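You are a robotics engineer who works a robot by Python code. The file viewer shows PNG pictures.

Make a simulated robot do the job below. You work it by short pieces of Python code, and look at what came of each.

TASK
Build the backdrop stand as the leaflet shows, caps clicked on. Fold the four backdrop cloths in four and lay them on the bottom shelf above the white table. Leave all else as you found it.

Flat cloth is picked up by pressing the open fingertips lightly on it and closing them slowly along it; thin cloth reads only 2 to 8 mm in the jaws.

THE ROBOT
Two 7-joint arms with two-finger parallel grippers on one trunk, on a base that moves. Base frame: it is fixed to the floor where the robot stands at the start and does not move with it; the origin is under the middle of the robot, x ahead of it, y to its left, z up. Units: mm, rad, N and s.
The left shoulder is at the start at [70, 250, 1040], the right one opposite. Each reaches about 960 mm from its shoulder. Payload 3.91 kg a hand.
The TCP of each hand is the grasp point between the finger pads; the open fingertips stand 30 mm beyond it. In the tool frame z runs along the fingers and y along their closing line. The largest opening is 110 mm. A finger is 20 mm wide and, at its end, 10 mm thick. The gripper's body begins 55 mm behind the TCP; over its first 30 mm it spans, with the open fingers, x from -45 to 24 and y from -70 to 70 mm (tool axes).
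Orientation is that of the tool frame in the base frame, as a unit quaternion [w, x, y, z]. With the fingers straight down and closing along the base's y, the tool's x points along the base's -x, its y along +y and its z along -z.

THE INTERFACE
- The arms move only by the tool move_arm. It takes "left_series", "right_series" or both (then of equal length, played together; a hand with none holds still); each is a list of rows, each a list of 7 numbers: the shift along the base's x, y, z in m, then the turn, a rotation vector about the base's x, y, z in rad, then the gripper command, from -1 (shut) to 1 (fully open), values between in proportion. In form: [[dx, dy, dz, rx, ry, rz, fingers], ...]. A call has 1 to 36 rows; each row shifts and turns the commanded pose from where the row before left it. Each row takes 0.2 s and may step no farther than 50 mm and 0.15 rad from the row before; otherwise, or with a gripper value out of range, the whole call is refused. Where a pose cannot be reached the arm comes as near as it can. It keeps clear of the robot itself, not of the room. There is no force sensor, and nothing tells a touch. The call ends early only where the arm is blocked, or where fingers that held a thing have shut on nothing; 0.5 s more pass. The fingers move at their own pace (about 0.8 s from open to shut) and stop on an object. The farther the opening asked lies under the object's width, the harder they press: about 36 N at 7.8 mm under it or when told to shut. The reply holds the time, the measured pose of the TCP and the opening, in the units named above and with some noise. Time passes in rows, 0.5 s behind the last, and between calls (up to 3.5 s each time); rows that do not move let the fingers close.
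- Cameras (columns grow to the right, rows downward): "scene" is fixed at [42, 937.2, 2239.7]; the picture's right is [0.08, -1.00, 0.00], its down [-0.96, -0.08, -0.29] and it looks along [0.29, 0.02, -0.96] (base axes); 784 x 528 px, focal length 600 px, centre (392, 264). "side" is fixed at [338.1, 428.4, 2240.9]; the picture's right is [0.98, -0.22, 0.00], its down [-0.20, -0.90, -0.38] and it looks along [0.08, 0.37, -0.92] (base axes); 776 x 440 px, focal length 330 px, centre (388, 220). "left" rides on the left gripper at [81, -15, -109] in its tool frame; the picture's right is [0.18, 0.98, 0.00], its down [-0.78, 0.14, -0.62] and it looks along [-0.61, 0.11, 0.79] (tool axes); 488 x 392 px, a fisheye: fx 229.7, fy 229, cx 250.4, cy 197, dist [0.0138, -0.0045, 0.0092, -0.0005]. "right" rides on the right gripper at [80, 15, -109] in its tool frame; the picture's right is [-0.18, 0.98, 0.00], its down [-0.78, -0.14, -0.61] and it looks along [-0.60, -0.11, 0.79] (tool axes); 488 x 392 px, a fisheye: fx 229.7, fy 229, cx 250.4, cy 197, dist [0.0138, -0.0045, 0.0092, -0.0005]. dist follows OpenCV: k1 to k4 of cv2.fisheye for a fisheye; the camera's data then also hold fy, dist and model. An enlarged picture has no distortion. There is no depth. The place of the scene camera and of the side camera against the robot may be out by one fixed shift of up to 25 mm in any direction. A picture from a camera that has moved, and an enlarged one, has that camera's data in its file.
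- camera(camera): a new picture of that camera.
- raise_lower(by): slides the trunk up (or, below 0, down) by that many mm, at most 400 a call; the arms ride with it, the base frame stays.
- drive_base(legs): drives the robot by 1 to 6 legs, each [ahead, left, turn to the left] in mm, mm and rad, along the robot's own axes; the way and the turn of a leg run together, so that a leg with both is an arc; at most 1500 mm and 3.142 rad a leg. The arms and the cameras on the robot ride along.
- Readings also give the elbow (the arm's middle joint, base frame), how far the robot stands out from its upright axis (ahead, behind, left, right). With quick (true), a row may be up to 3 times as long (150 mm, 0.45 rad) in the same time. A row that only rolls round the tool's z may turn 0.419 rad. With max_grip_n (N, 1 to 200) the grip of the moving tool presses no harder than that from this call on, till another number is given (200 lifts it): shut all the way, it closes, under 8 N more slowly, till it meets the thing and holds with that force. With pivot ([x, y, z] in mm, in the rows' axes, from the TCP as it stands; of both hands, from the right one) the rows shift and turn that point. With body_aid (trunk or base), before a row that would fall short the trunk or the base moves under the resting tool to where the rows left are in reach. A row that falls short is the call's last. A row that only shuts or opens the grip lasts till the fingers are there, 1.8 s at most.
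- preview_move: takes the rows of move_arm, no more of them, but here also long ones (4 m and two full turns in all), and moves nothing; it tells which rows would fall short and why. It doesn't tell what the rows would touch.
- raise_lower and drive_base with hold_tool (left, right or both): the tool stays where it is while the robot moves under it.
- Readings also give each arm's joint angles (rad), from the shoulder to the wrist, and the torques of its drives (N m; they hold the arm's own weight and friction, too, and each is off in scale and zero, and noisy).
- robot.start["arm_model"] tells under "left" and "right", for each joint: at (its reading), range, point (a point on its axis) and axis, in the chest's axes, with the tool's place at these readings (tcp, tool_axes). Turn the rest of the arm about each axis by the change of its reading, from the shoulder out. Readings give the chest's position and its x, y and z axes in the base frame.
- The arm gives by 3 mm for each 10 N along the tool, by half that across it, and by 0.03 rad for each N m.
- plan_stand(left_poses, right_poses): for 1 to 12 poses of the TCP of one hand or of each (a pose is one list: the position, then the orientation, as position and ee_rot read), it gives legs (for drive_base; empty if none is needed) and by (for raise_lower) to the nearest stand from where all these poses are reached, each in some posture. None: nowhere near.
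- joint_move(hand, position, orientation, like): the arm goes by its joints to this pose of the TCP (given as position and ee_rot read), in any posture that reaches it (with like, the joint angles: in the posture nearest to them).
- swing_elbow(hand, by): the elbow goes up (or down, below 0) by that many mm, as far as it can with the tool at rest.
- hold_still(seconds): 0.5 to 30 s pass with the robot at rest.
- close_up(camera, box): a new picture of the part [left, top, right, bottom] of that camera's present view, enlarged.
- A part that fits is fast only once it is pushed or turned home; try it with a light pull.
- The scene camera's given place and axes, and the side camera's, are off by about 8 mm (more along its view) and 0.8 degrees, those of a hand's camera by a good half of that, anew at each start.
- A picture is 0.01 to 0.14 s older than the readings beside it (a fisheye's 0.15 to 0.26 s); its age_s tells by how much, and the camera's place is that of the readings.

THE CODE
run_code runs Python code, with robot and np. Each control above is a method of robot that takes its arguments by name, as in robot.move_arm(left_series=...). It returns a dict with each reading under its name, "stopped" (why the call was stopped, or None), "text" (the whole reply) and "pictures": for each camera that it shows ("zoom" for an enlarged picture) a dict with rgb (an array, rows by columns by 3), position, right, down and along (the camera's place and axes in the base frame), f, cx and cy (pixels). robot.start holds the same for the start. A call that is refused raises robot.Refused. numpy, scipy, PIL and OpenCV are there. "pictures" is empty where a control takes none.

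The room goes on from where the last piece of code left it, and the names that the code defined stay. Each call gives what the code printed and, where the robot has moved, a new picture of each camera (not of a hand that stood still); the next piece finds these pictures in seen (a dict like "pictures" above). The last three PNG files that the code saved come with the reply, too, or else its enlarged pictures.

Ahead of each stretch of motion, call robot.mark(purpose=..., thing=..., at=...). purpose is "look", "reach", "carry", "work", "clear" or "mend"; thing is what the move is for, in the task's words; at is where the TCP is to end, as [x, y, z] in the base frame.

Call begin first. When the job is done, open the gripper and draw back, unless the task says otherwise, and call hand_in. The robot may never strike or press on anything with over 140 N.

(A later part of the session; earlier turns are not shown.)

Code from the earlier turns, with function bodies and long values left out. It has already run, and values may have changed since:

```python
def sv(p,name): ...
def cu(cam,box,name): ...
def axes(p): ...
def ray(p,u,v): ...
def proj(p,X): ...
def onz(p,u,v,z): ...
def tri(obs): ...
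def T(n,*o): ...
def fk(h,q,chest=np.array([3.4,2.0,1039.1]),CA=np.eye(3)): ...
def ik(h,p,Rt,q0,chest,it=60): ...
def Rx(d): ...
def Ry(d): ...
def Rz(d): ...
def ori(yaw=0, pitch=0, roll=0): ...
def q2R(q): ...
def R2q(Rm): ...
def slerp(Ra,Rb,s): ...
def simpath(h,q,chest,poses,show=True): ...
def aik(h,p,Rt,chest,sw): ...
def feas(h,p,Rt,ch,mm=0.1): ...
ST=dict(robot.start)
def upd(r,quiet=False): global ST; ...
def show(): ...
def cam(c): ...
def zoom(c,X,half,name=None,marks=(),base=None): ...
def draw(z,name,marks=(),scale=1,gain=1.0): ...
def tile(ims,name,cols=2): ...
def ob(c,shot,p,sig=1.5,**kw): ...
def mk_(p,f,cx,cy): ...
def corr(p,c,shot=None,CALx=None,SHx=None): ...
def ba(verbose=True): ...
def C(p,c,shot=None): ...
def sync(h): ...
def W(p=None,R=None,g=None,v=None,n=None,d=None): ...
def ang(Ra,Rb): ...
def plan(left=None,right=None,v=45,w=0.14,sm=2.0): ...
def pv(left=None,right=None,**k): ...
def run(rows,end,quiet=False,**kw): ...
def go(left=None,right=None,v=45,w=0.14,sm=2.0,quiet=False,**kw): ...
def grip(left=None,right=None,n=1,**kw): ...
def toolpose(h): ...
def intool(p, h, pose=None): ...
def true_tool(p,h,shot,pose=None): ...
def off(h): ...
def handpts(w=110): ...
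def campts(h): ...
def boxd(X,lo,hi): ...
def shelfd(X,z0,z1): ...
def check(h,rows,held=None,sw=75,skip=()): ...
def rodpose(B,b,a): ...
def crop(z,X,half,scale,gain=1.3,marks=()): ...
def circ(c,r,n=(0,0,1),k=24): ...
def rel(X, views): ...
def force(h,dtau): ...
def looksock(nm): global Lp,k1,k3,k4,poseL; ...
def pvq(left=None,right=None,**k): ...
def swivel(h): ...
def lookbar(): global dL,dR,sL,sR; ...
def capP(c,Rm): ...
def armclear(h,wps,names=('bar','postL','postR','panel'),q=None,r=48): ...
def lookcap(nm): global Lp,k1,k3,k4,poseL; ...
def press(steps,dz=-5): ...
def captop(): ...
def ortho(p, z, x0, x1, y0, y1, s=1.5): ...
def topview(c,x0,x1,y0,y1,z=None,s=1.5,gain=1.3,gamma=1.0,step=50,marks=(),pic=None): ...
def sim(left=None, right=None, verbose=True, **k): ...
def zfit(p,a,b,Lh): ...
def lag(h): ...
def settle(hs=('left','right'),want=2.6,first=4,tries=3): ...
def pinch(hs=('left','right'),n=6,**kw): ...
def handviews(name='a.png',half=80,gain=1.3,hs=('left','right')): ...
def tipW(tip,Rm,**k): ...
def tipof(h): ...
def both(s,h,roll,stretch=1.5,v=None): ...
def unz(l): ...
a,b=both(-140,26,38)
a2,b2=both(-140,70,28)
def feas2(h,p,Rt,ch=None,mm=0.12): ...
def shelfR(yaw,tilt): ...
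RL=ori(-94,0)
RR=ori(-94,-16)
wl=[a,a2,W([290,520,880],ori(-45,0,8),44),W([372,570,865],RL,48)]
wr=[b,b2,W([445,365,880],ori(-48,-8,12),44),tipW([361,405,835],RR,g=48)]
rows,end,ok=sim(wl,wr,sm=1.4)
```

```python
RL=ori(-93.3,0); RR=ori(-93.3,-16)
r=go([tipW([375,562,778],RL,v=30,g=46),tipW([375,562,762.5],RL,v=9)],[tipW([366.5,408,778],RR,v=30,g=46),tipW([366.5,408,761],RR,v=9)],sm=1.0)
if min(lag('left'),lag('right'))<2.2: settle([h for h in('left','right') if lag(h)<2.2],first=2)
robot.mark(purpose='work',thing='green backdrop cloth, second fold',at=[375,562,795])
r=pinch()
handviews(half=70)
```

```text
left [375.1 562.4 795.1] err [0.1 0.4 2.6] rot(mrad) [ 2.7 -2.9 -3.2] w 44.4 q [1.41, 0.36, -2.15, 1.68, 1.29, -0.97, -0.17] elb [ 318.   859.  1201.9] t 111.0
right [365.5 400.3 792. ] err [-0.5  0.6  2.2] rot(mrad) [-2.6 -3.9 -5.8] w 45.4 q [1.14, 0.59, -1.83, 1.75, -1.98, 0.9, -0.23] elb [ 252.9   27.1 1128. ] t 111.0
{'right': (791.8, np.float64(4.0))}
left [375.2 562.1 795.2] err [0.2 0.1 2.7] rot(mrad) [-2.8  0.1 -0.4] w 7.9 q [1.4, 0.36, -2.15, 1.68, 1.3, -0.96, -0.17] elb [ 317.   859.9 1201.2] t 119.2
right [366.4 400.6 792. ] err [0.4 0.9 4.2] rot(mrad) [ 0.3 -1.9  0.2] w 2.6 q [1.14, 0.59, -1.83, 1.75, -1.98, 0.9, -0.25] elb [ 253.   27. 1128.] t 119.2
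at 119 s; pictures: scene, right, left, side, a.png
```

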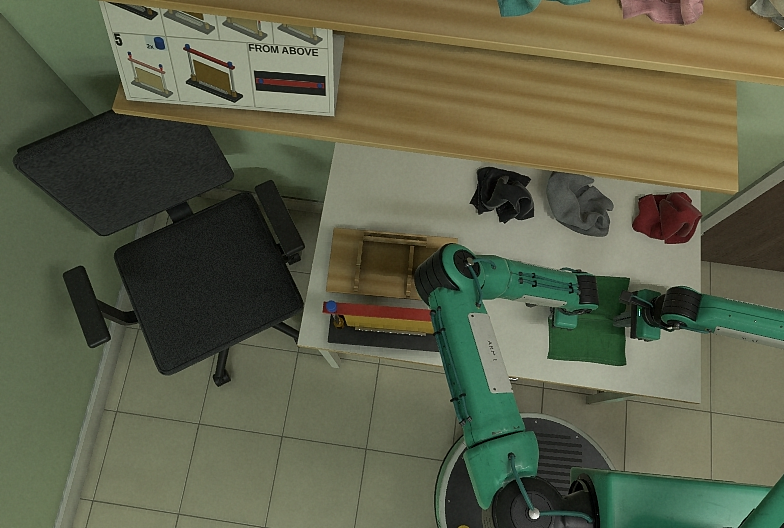

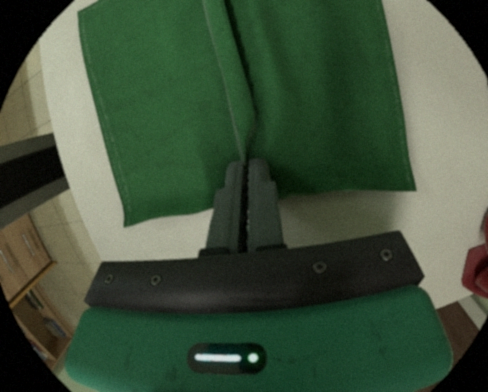

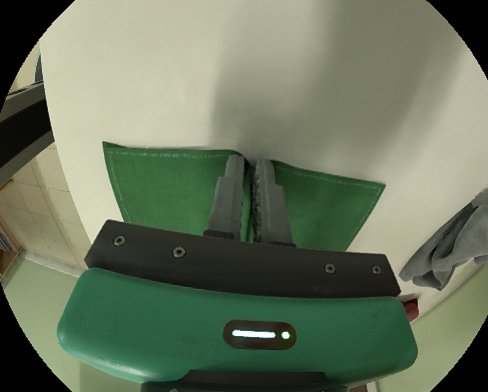

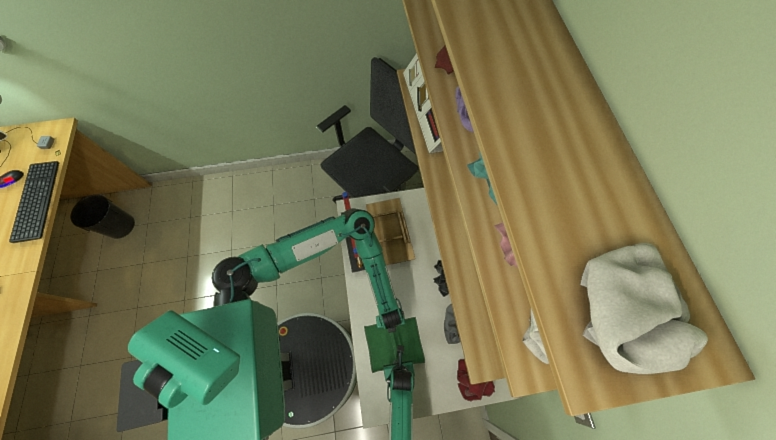

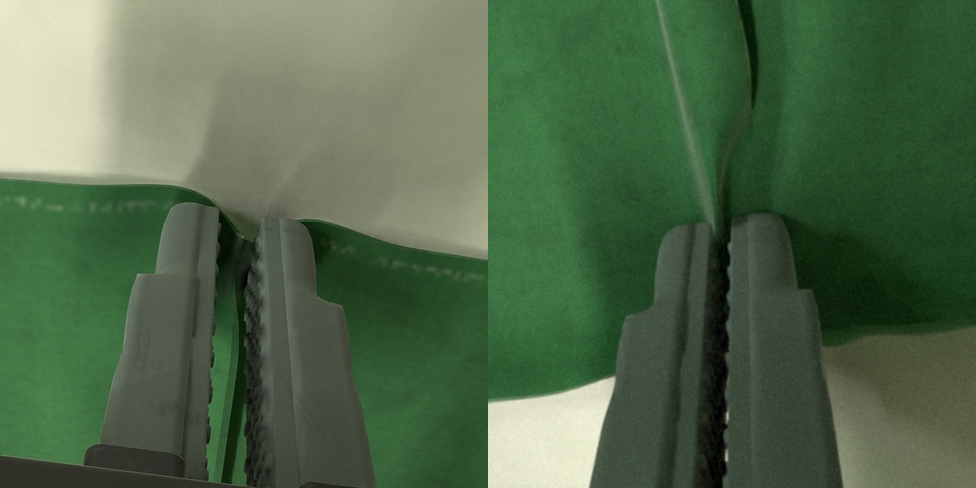

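```python
tL=tipof('left'); tR=tipof('right'); tL[2]=765; tR[2]=763.5
mid=(tL+tR)/2; dvec=(tL-tR)/2*[1,1,0]; dvec*=1+1.0/np.linalg.norm(dvec)
def pair(c,tilt,dz=0.75,**k):
    T_=Rz(-3.3)@Ry(-tilt)@Rz(3.3); c=np.array(c,float)
    return tipW(c+dvec+[0,0,dz],T_@RL,**k),tipW(c-dvec-[0,0,dz],T_@RR,**k)
wl,wr=unz([pair(mid+[0,0,40],0,v=18),pair(mid+[0,0,150],0,v=30)])
r=go(wl,wr,sm=1.5)
handviews(half=100)
z1=zoom('scene',mid+[0,0,100],60,'b.png')
```

```text
left [375.5 563.1 946.3] err [0.4 0.1 1.3] rot(mrad) [0.1 2.8 1. ] w 2.3 q [1.65, 0.46, -2.04, 1.9, 1.49, -1.14, -0.18] elb [ 311.1  895.  1294. ] t 121.4
right [366.2 398.5 942.9] err [ 0.2 -0.2  0.6] rot(mrad) [-1.1 -0.5  0.4] w 2.6 q [1.36, 0.68, -1.72, 1.99, -1.8, 1.1, -0.18] elb [ 258.9   -1.9 1203. ] t 121.4
at 123 s; pictures: scene, right, left, side, a.png, b.png
```

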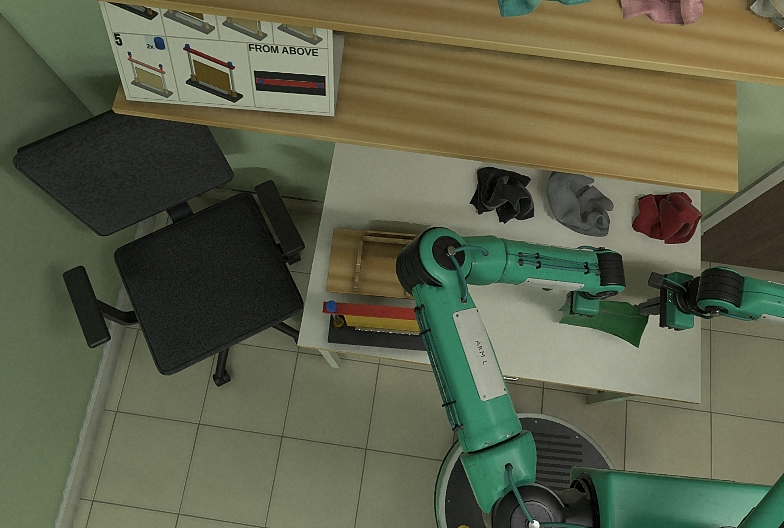

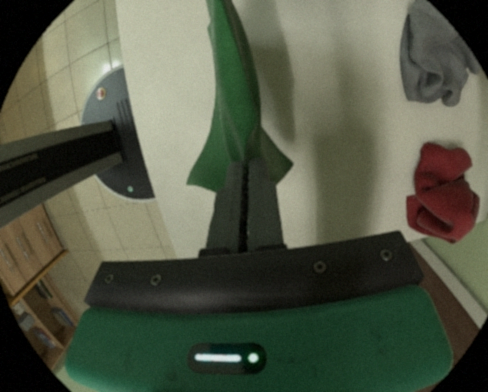

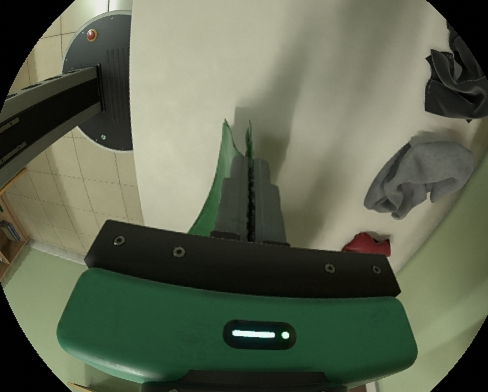

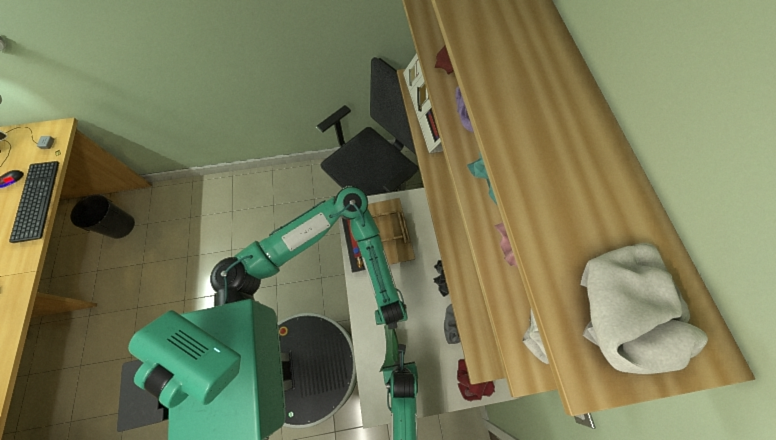

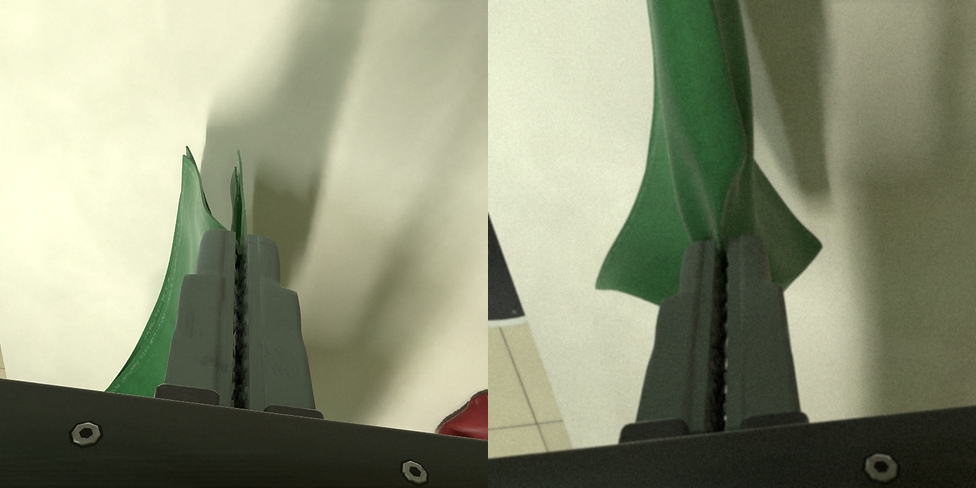

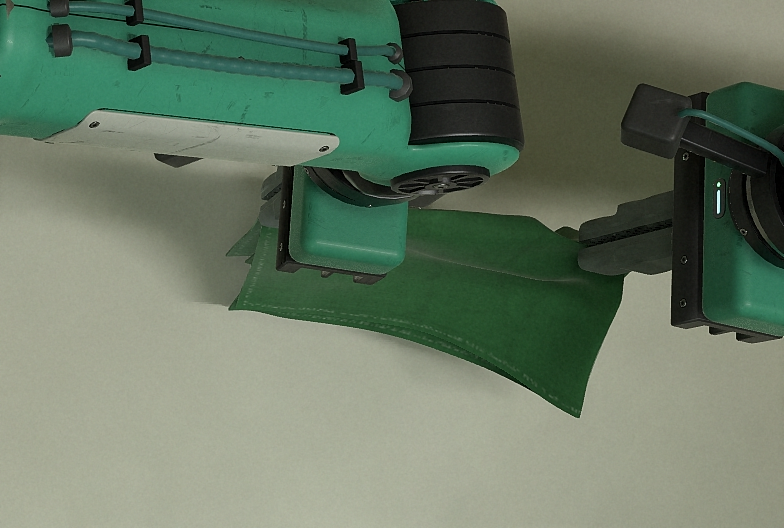

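```python
ZS=1157.
def shelf_in(yc,z0=None):
    fx=lambda d:np.array([555+0.058*(yc-311)+d,yc-0.058*(d-105)+0,0])
    return fx
fx=shelf_in(410)
way=[pair([400,470,1080],25),pair([440,435,1250],55),pair(fx(-40)+[0,0,ZS+143],70),pair(fx(200)+[0,0,ZS+138],70,v=35)]
lay=[pair(fx(190)+[0,0,ZS+108],70,v=20),pair(fx(155)+[0,0,ZS+88],68,v=22),pair(fx(108)+[0,0,ZS+50],64,v=24),pair(fx(68)+[0,0,ZS+19],60,v=20)]
rows,end,ok=sim(*unz(way+lay),sm=1.5)
```

```text
27 rows; ik err 0.000 limit (0.17, 'right', 4, 7) {('l', 'hand', 'shelf1'): (11, 26), ('r', 'hand', 'shelf1'): (9, 26)}
   every row is in reach
   left [1.92, 0.29, -2.0, 1.66, 0.75, -1.08, 0.12] [ 313.3  828.3 1402.4]
   right [1.62, 0.77, -1.62, 1.85, -2.48, 0.91, -0.25] [ 245.7  -32.6 1288. ]
at 123 s; pictures: scene, side
```

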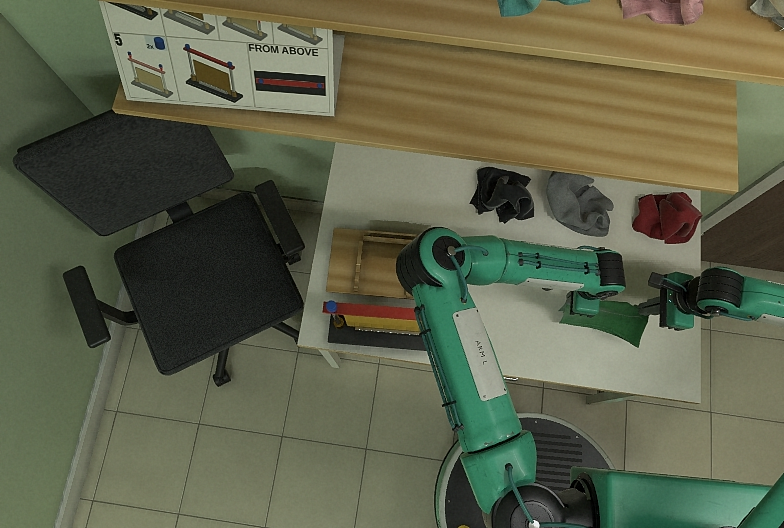

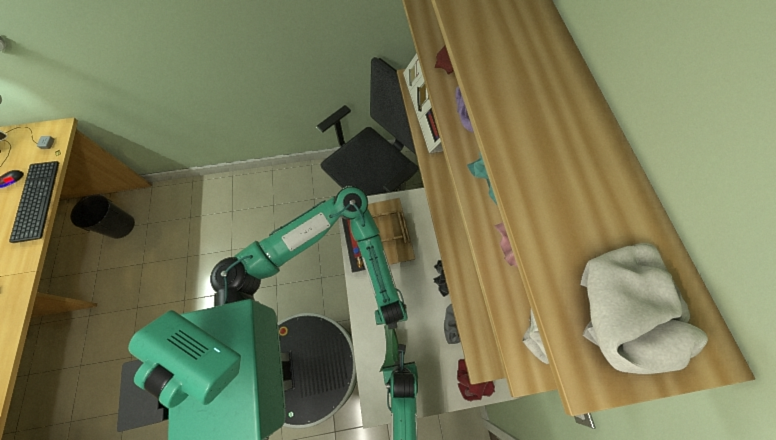

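```python
robot.mark(purpose='carry',thing='green backdrop cloth',at=[600,412,1190])
r=go(*unz(way),sm=1.8,v=42)
handviews(half=110)
z1=zoom('scene',[720,410,1220],70,'b.png')
```

```text
left [ 737.5  483.8 1306.8] err [ 0.6 -0.3  0.8] rot(mrad) [ 6.5 -0.4 -3.5] w 2.3 q [1.95, 0.16, -1.95, 1.18, 0.81, -0.86, -0.13] elb [ 316.9  778.  1415.1] t 127.9
right [ 729.6  319.7 1305. ] err [ 0.7 -0.1  0.9] rot(mrad) [5.  3.1 2.4] w 2.5 q [1.74, 0.6, -1.58, 1.4, -2.34, 0.71, -0.51] elb [ 280.1   24.9 1331.1] t 127.9
at 128 s; pictures: scene, right, left, side, a.png, b.png
```

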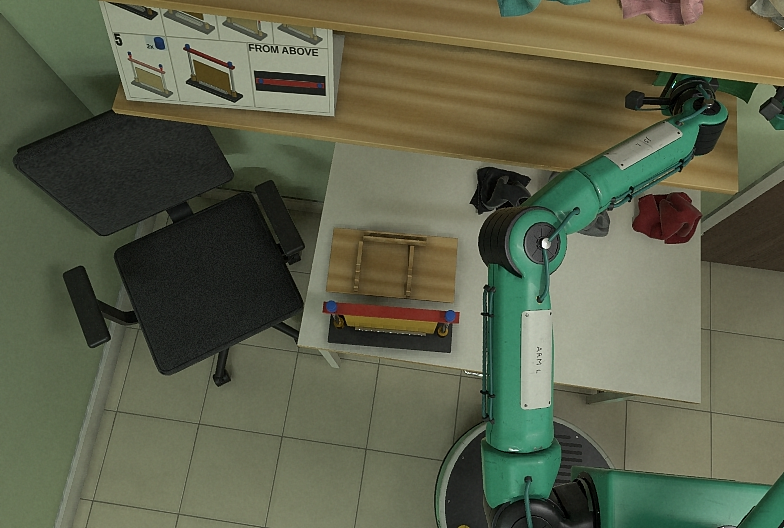

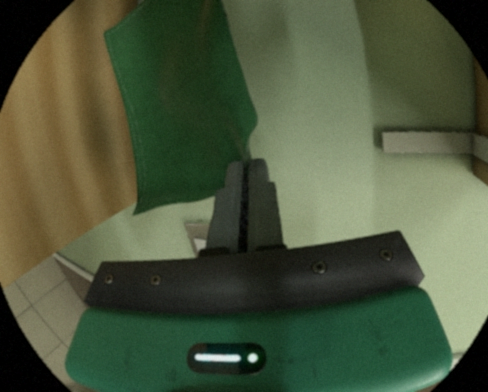

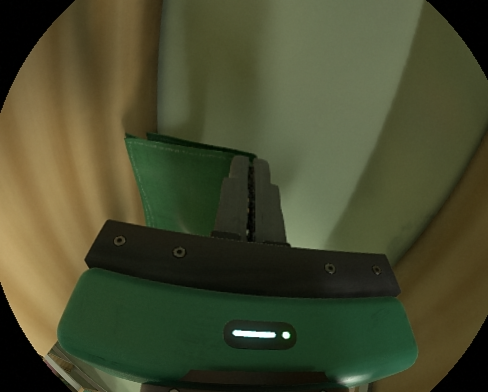

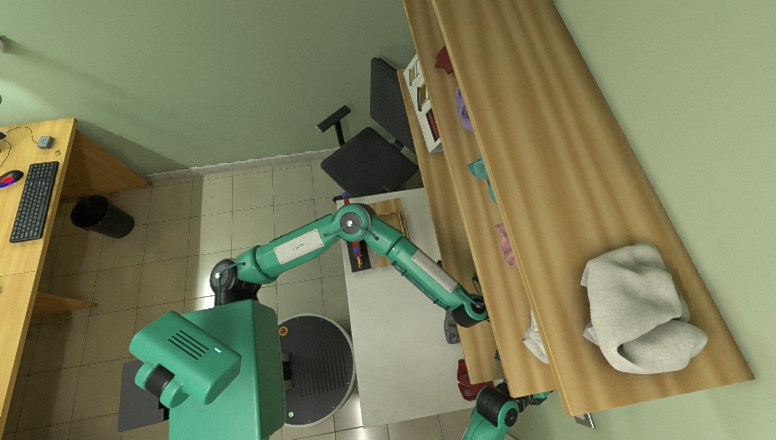

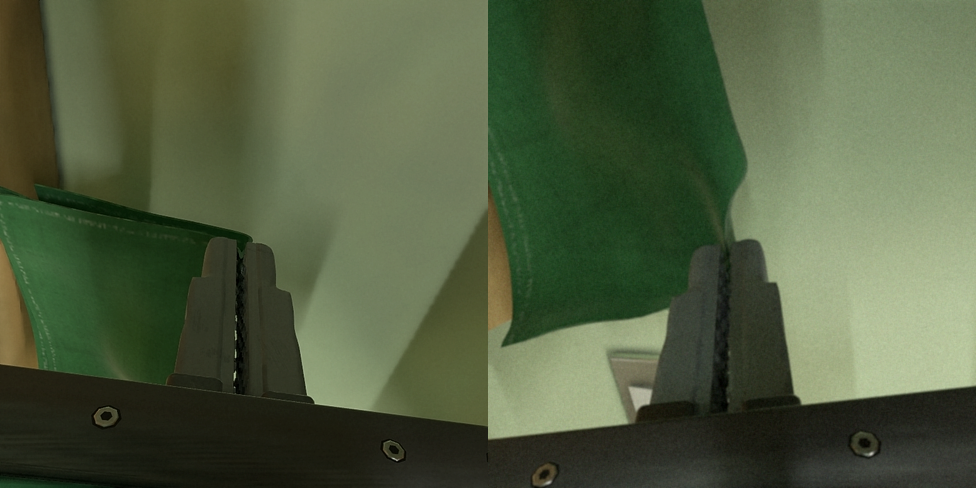

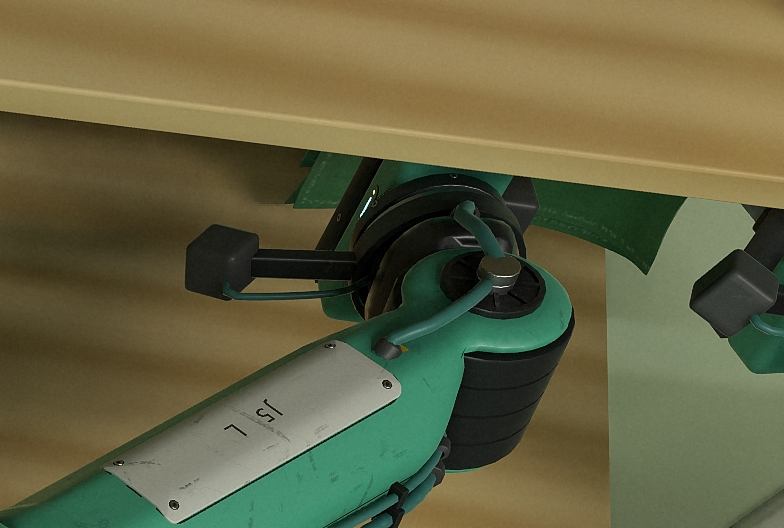

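```python
Lp=C(cam('left'),'left'); Rp=C(cam('right'),'right'); zz=C(z1,'scene')
print('near right corner',tri([(zz,648,274),(Rp,134,213)]))
print('near left corner',tri([(zz,295,208),(Lp,126,137)]), tri([(zz,295,208),(Rp,105,32)]))
print('shelf right edge',onz(zz,607,260,ZS),onz(Rp,0,284,ZS),onz(Rp,100,221,ZS))
print('wall line',onz(Lp,160,20,ZS),onz(Lp,157,120,ZS))
```

```text
near right corner (array([ 698.2,  325.8, 1233. ]), [1.0, 1.0])
near left corner (array([ 761.3,  475.4, 1176.7]), [1.5, 1.5]) (array([ 756.6,  476.1, 1178.7]), [1.6, 1.6])
shelf right edge [ 756.6  299.9 1157. ] [ 597.7  317.4 1157. ] [ 703.9  309.  1157. ]
wall line [ 834.   577.7 1157. ] [ 829.5  463.3 1157. ]
at 128 s; pictures: none, as the robot has not moved
```

```python
r=go(*unz([pair(fx(212)+[0,0,ZS+104],72,v=20),pair(fx(150)+[0,0,ZS+86],72,v=22)]),sm=1.2)
handviews(half=130)
z1=zoom('scene',[680,410,1200],70,'b.png'); z2=zoom('side',[640,410,1200],50,'c.png')
```

```text
left [ 687.   487.4 1253.4] err [0.4 0.4 0.4] rot(mrad) [ 5.9  0.  -1. ] w 2.2 q [1.93, 0.23, -1.99, 1.44, 0.61, -0.98, 0.11] elb [ 316.  807. 1405.] t 129.7
right [ 678.5  322.4 1251.3] err [-0.1 -0.3  0.1] rot(mrad) [ 1.3 -3.3  2.3] w 2.5 q [1.62, 0.7, -1.56, 1.64, -2.62, 0.78, -0.3] elb [ 263.    -7.1 1292. ] t 129.7
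at 130 s; pictures: scene, right, left, side, a.png, b.png, c.png
```

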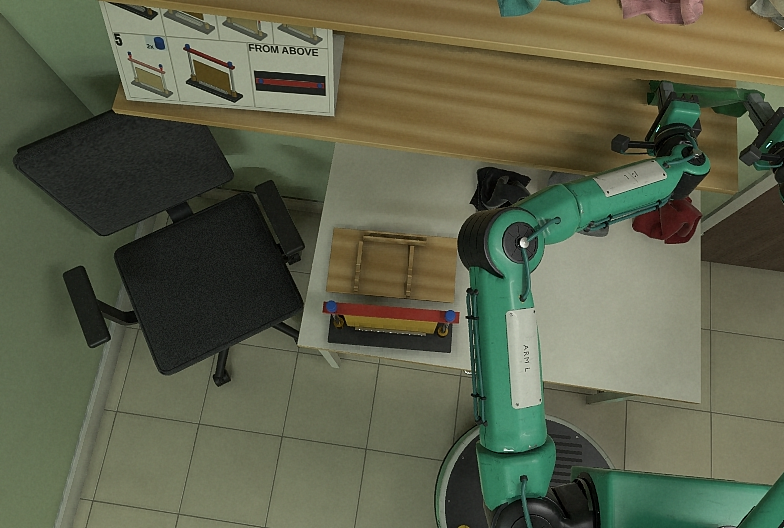

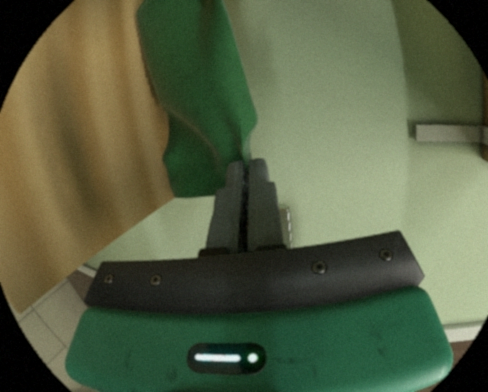

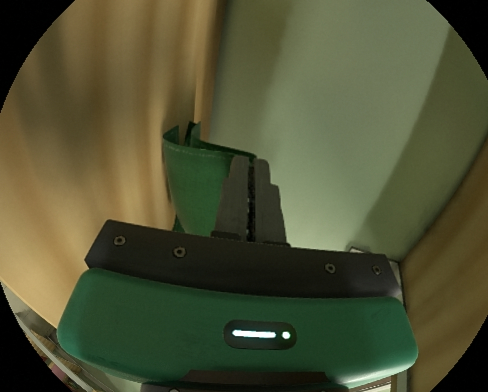

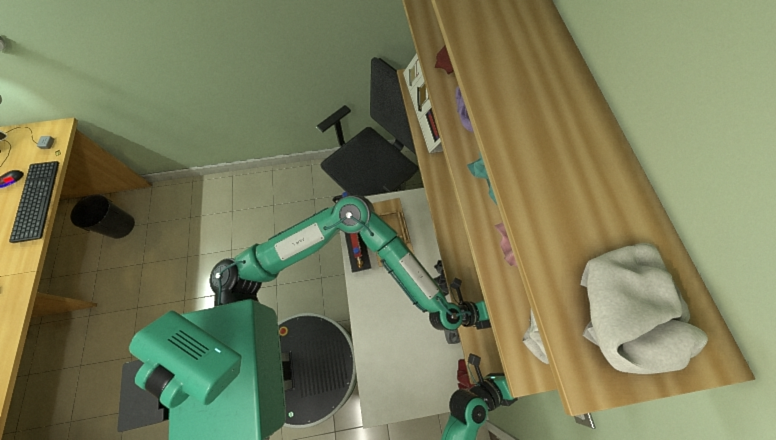

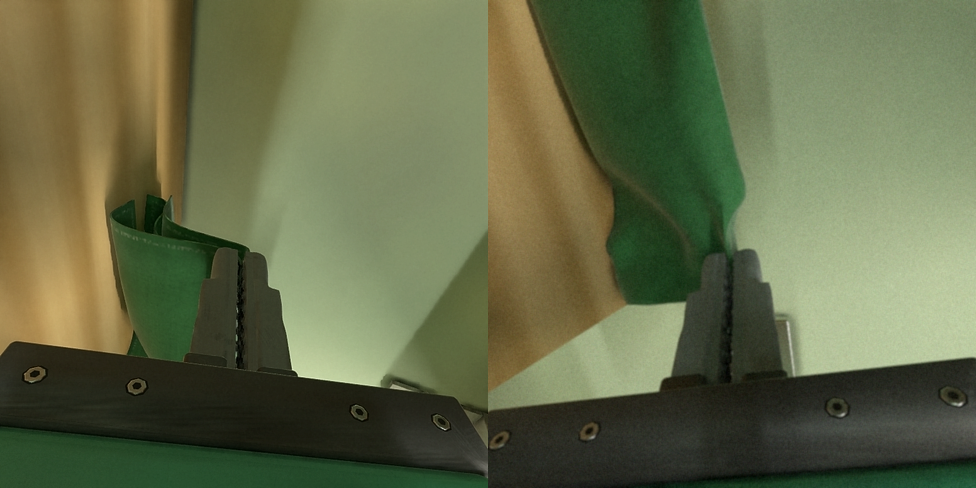

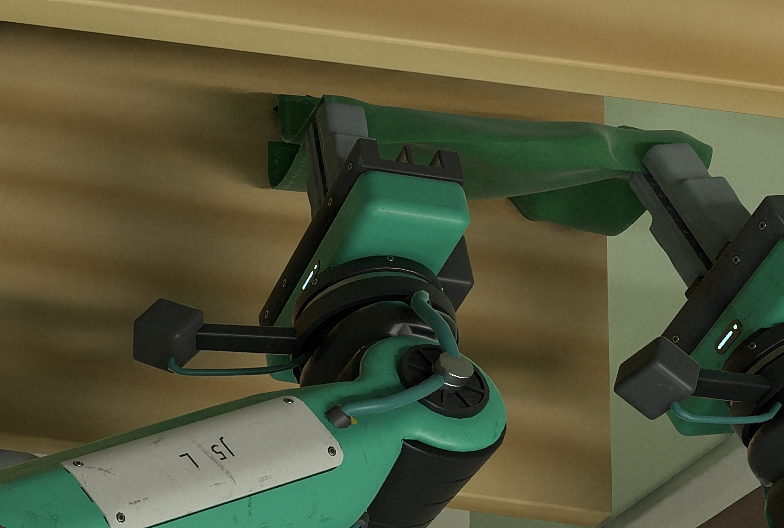

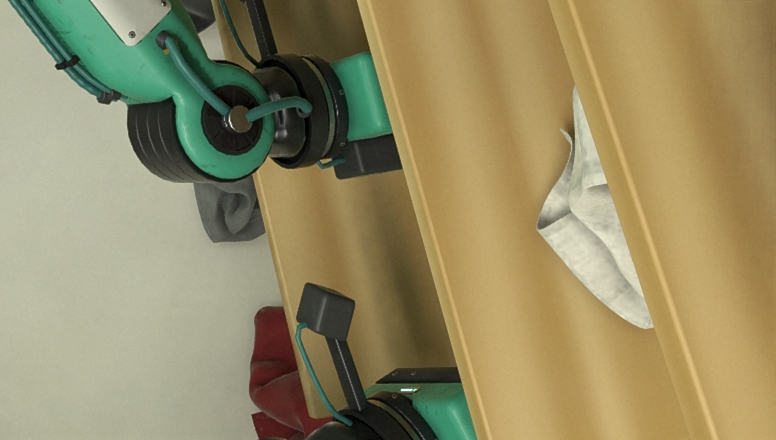

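```python
r=go(*unz([pair(fx(95)+[0,0,ZS+72],70,v=18)]),sm=1.0)
handviews(half=130)
z1=zoom('scene',[680,410,1200],70,'b.png')
```

```text
left [ 632.9  489.9 1240.6] err [ 1.  -0.3  0.6] rot(mrad) [ 3.8 -4.2  5.1] w 2.2 q [1.96, 0.28, -1.99, 1.63, 0.6, -1.1, 0.18] elb [ 308.   826.  1414.1] t 131.9
right [ 624.   325.3 1238.4] err [ 0.1 -0.6  0.3] rot(mrad) [-0.2 -0.5  0.1] w 2.5 q [1.62, 0.76, -1.56, 1.82, -2.63, 0.88, -0.23] elb [ 244.9  -27.7 1289.9] t 131.9
at 132 s; pictures: scene, right, left, side, a.png, b.png
```

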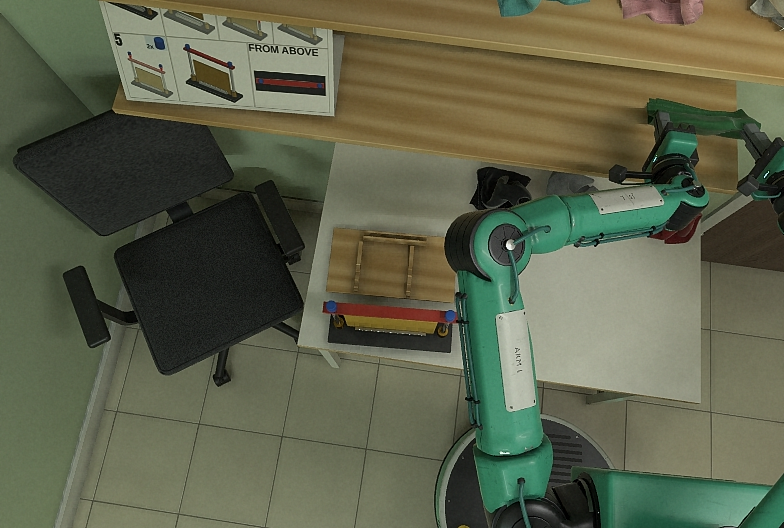

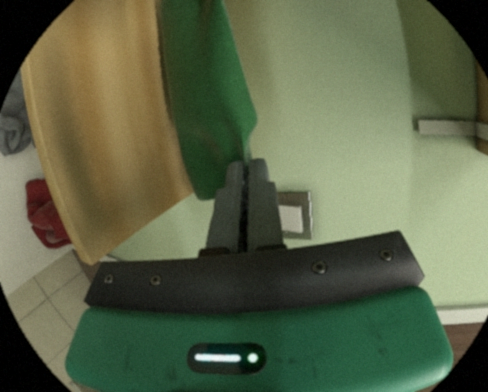

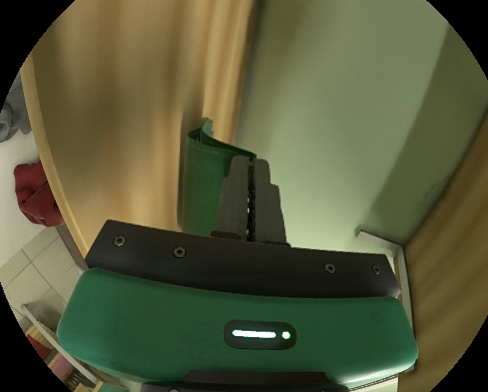

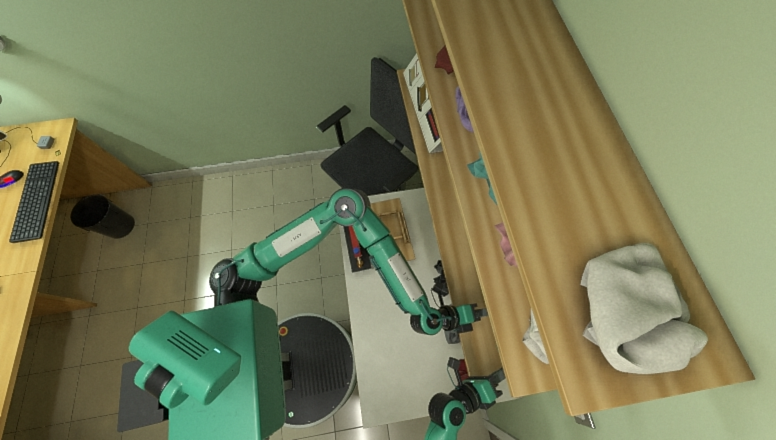

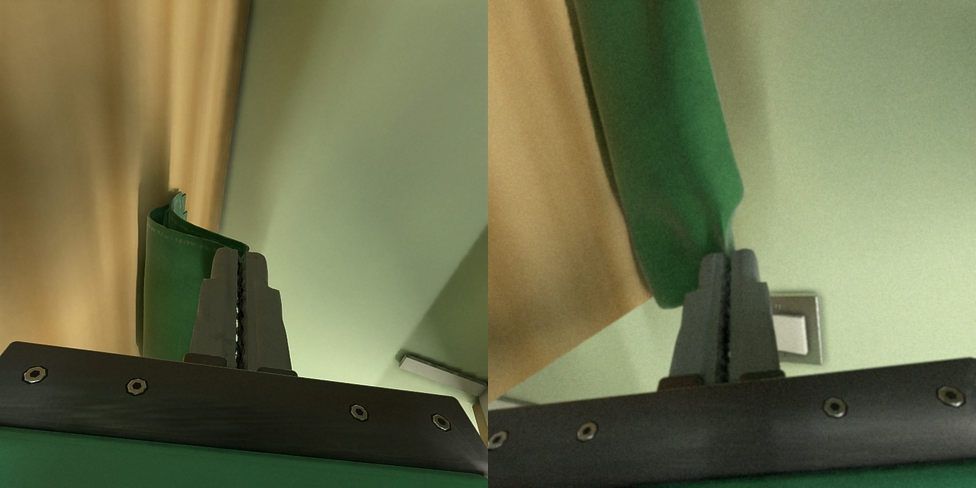

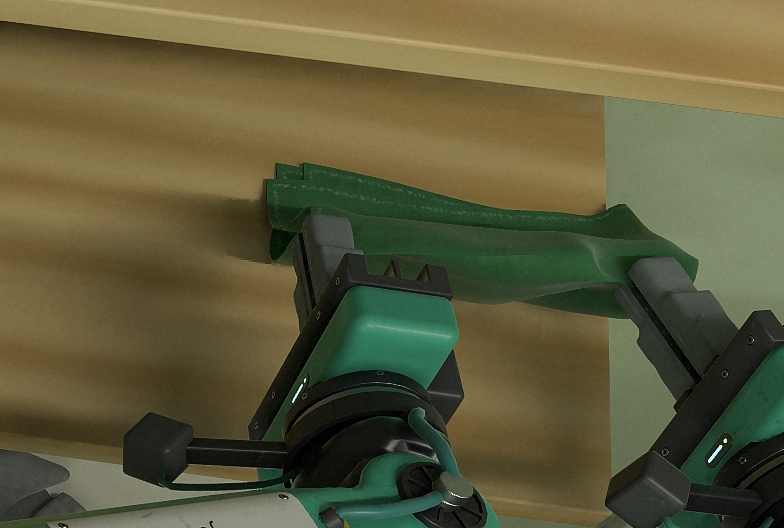

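```python
r=go(*unz([pair(fx(66)+[0,4,ZS+42],66,v=18),pair(fx(44)+[0,7,ZS+18],62,v=15)]),sm=1.0)
handviews(half=130)
z1=zoom('scene',[660,410,1180],70,'b.png')
```

```text
left [ 583.6  500.2 1190.3] err [1.  0.1 0.5] rot(mrad) [ 3.6 -3.   2.1] w 2.2 q [1.94, 0.32, -2.0, 1.78, 0.68, -1.15, 0.19] elb [ 307.1  844.  1404.8] t 133.7
right [ 574.9  335.7 1188.4] err [ 0.4 -0.   0.6] rot(mrad) [-4.3 -3.8  2.3] w 2.5 q [1.58, 0.79, -1.57, 1.95, -2.57, 0.98, -0.2] elb [ 237.9  -37.  1277.1] t 133.7
at 134 s; pictures: scene, right, left, side, a.png, b.png
```

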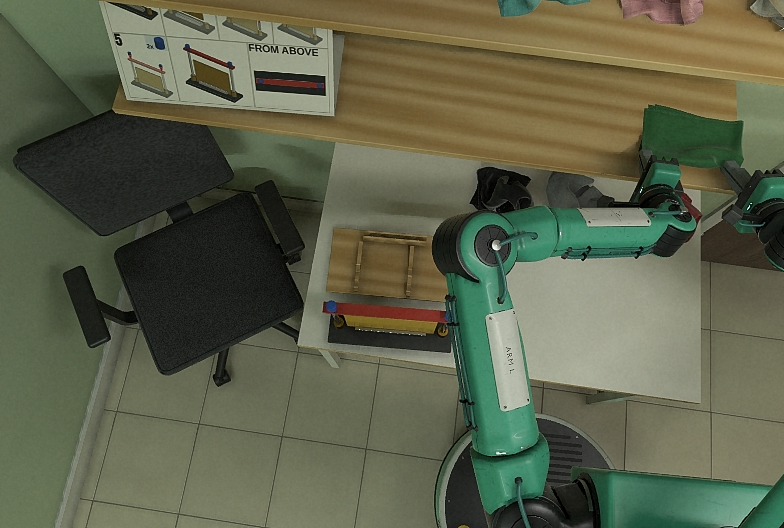

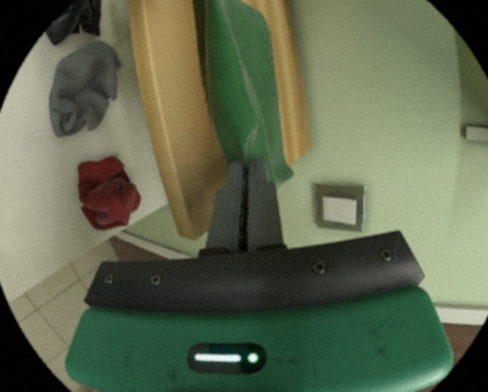

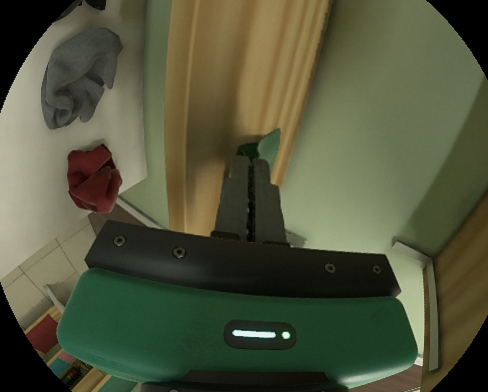

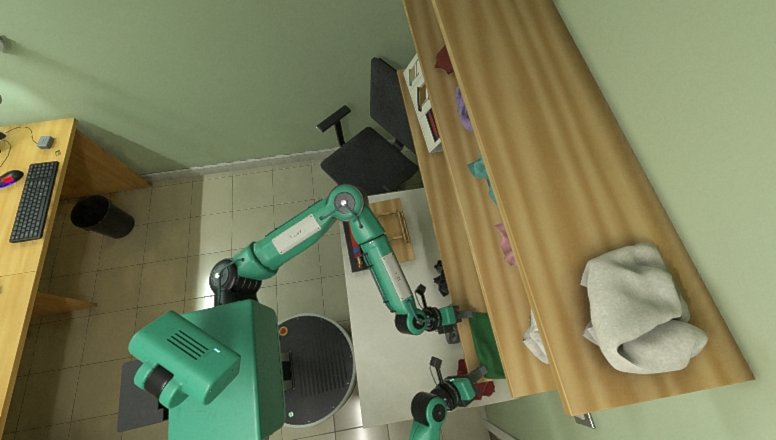

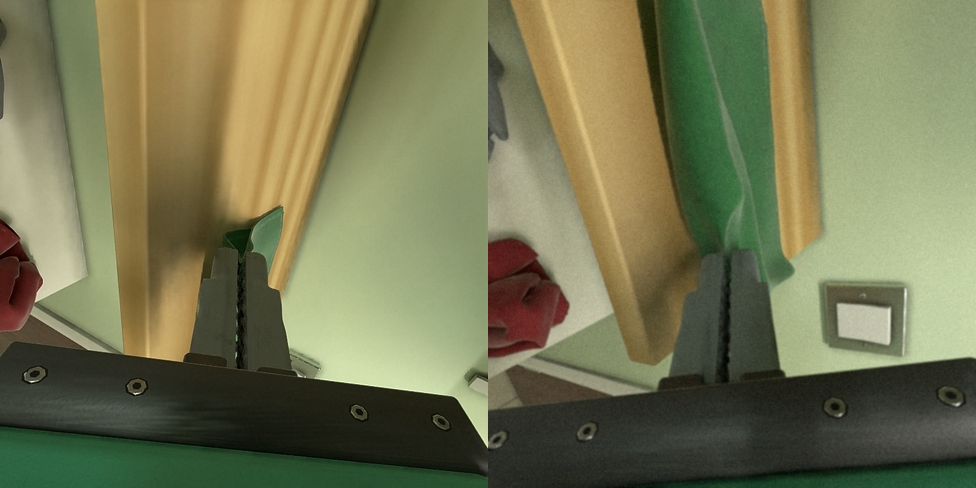

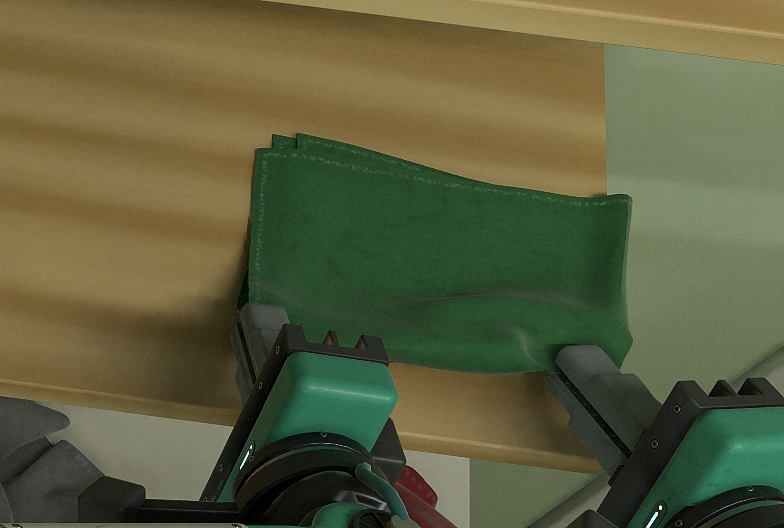

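```python
zz=C(z1,'scene'); Rp=C(cam('right'),'right'); z2=zoom('side',[640,400,1165],37)
print('far right corner',tri([(zz,631,196),(Rp,293,173)]))
print([onz(zz,u,v,1163) for u,v in ((256,148),(273,134),(297,133),(450,175),(600,196))],[onz(zz,u,v,1178) for u,v in ((631,196),(633,335),(500,374))])
tile([topview('scene',540,800,260,560,z=1165,s=2,pic=zz),topview('side',540,800,260,560,z=1165,s=2,pic=C(z2,'side'))],'a.png')
t1=robot.close_up(camera='right',box=[180,0,340,200])['pictures']['zoom']; draw(t1,'b.png',scale=2,gain=1.3)
```

```text
far right corner (array([ 708.9,  295.1, 1157.5]), [3.6, 3.6])
[array([ 716.7,  491. , 1163. ]), array([ 726. ,  481.7, 1163. ]), array([ 727.7,  469. , 1163. ]), array([ 709.7,  389.1, 1163. ]), array([ 704.3,  310.7, 1163. ])] [array([ 696.4,  303.5, 1178. ]), array([ 616.1,  308.6, 1178. ]), array([ 587.9,  377.7, 1178. ])]
at 134 s; pictures: a.png, b.png
```

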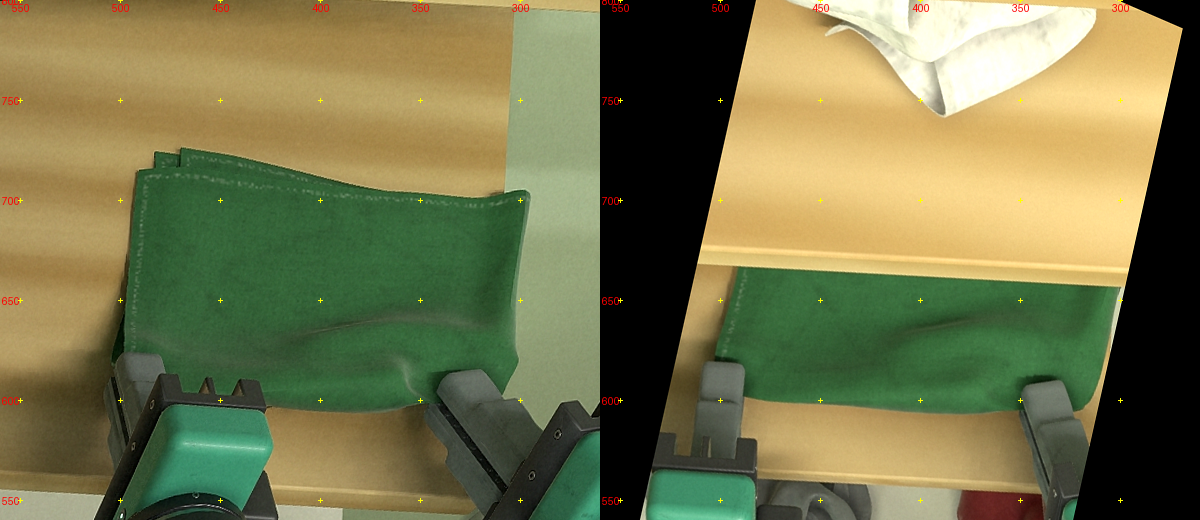

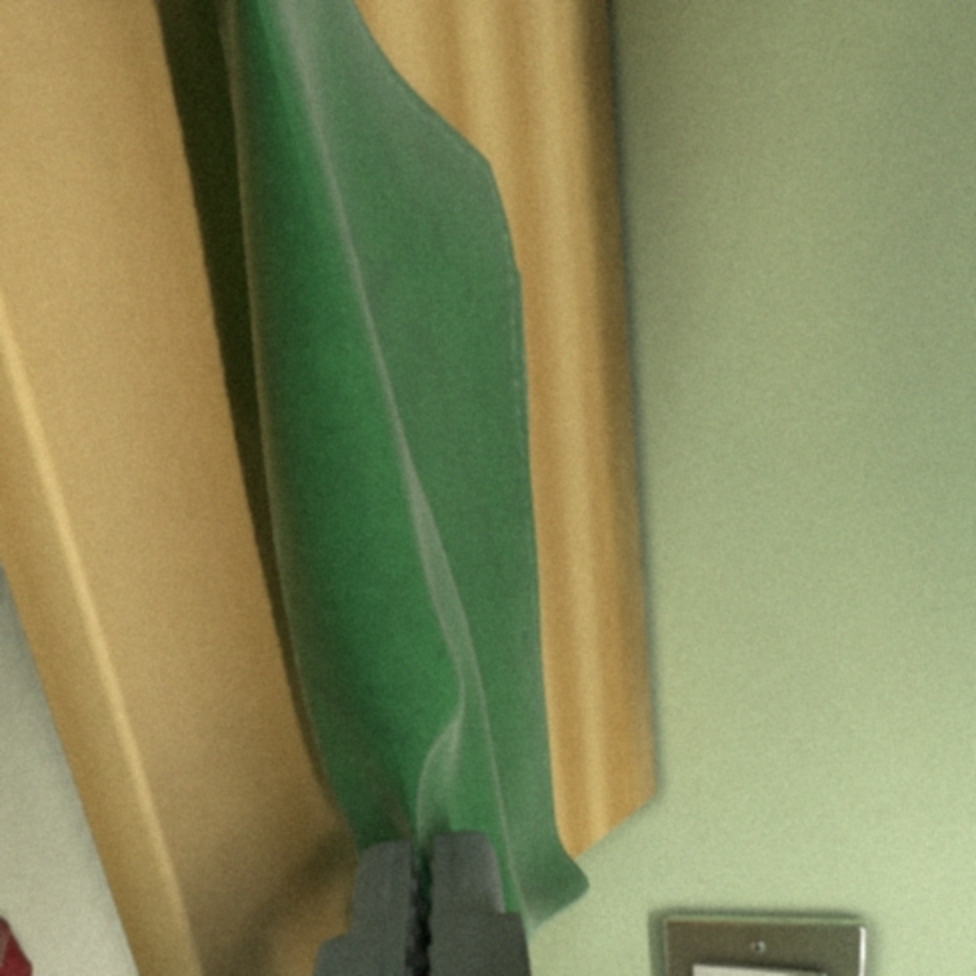

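```python
r=go(*unz([pair(fx(40)+[0,31,ZS+17],62,v=10)]),sm=1.0,quiet=True)
robot.mark(purpose='clear',thing='green backdrop cloth',at=[520,440,1215])
r=grip(left=15,right=15,quiet=True)
a,b=pair(fx(6)+[0,31,ZS+23],62,v=14); a2,b2=pair(fx(-50)+[0,31,ZS+30],58,v=30)
r=go([a,a2],[b,b2],sm=1.0)
topview('scene',540,800,260,560,z=1165,s=3).save('a.png')
handviews('b.png',half=130)
```

```text
left [ 490.3  530.6 1204.2] err [0.7 1.1 0.6] rot(mrad) [ 0.6 -1.8 -1.9] w 15.2 q [2.03, 0.44, -1.98, 2.07, 0.78, -1.28, 0.25] elb [ 280.1  887.1 1432.3] t 137.7
right [ 482.4  365.3 1202.3] err [0.9 0.2 0.8] rot(mrad) [-0.   0.6  1.5] w 14.5 q [1.63, 0.8, -1.56, 2.2, -2.49, 1.2, -0.08] elb [ 235.9  -38.1 1293. ] t 137.7
at 138 s; pictures: scene, right, left, side, a.png, b.png
```

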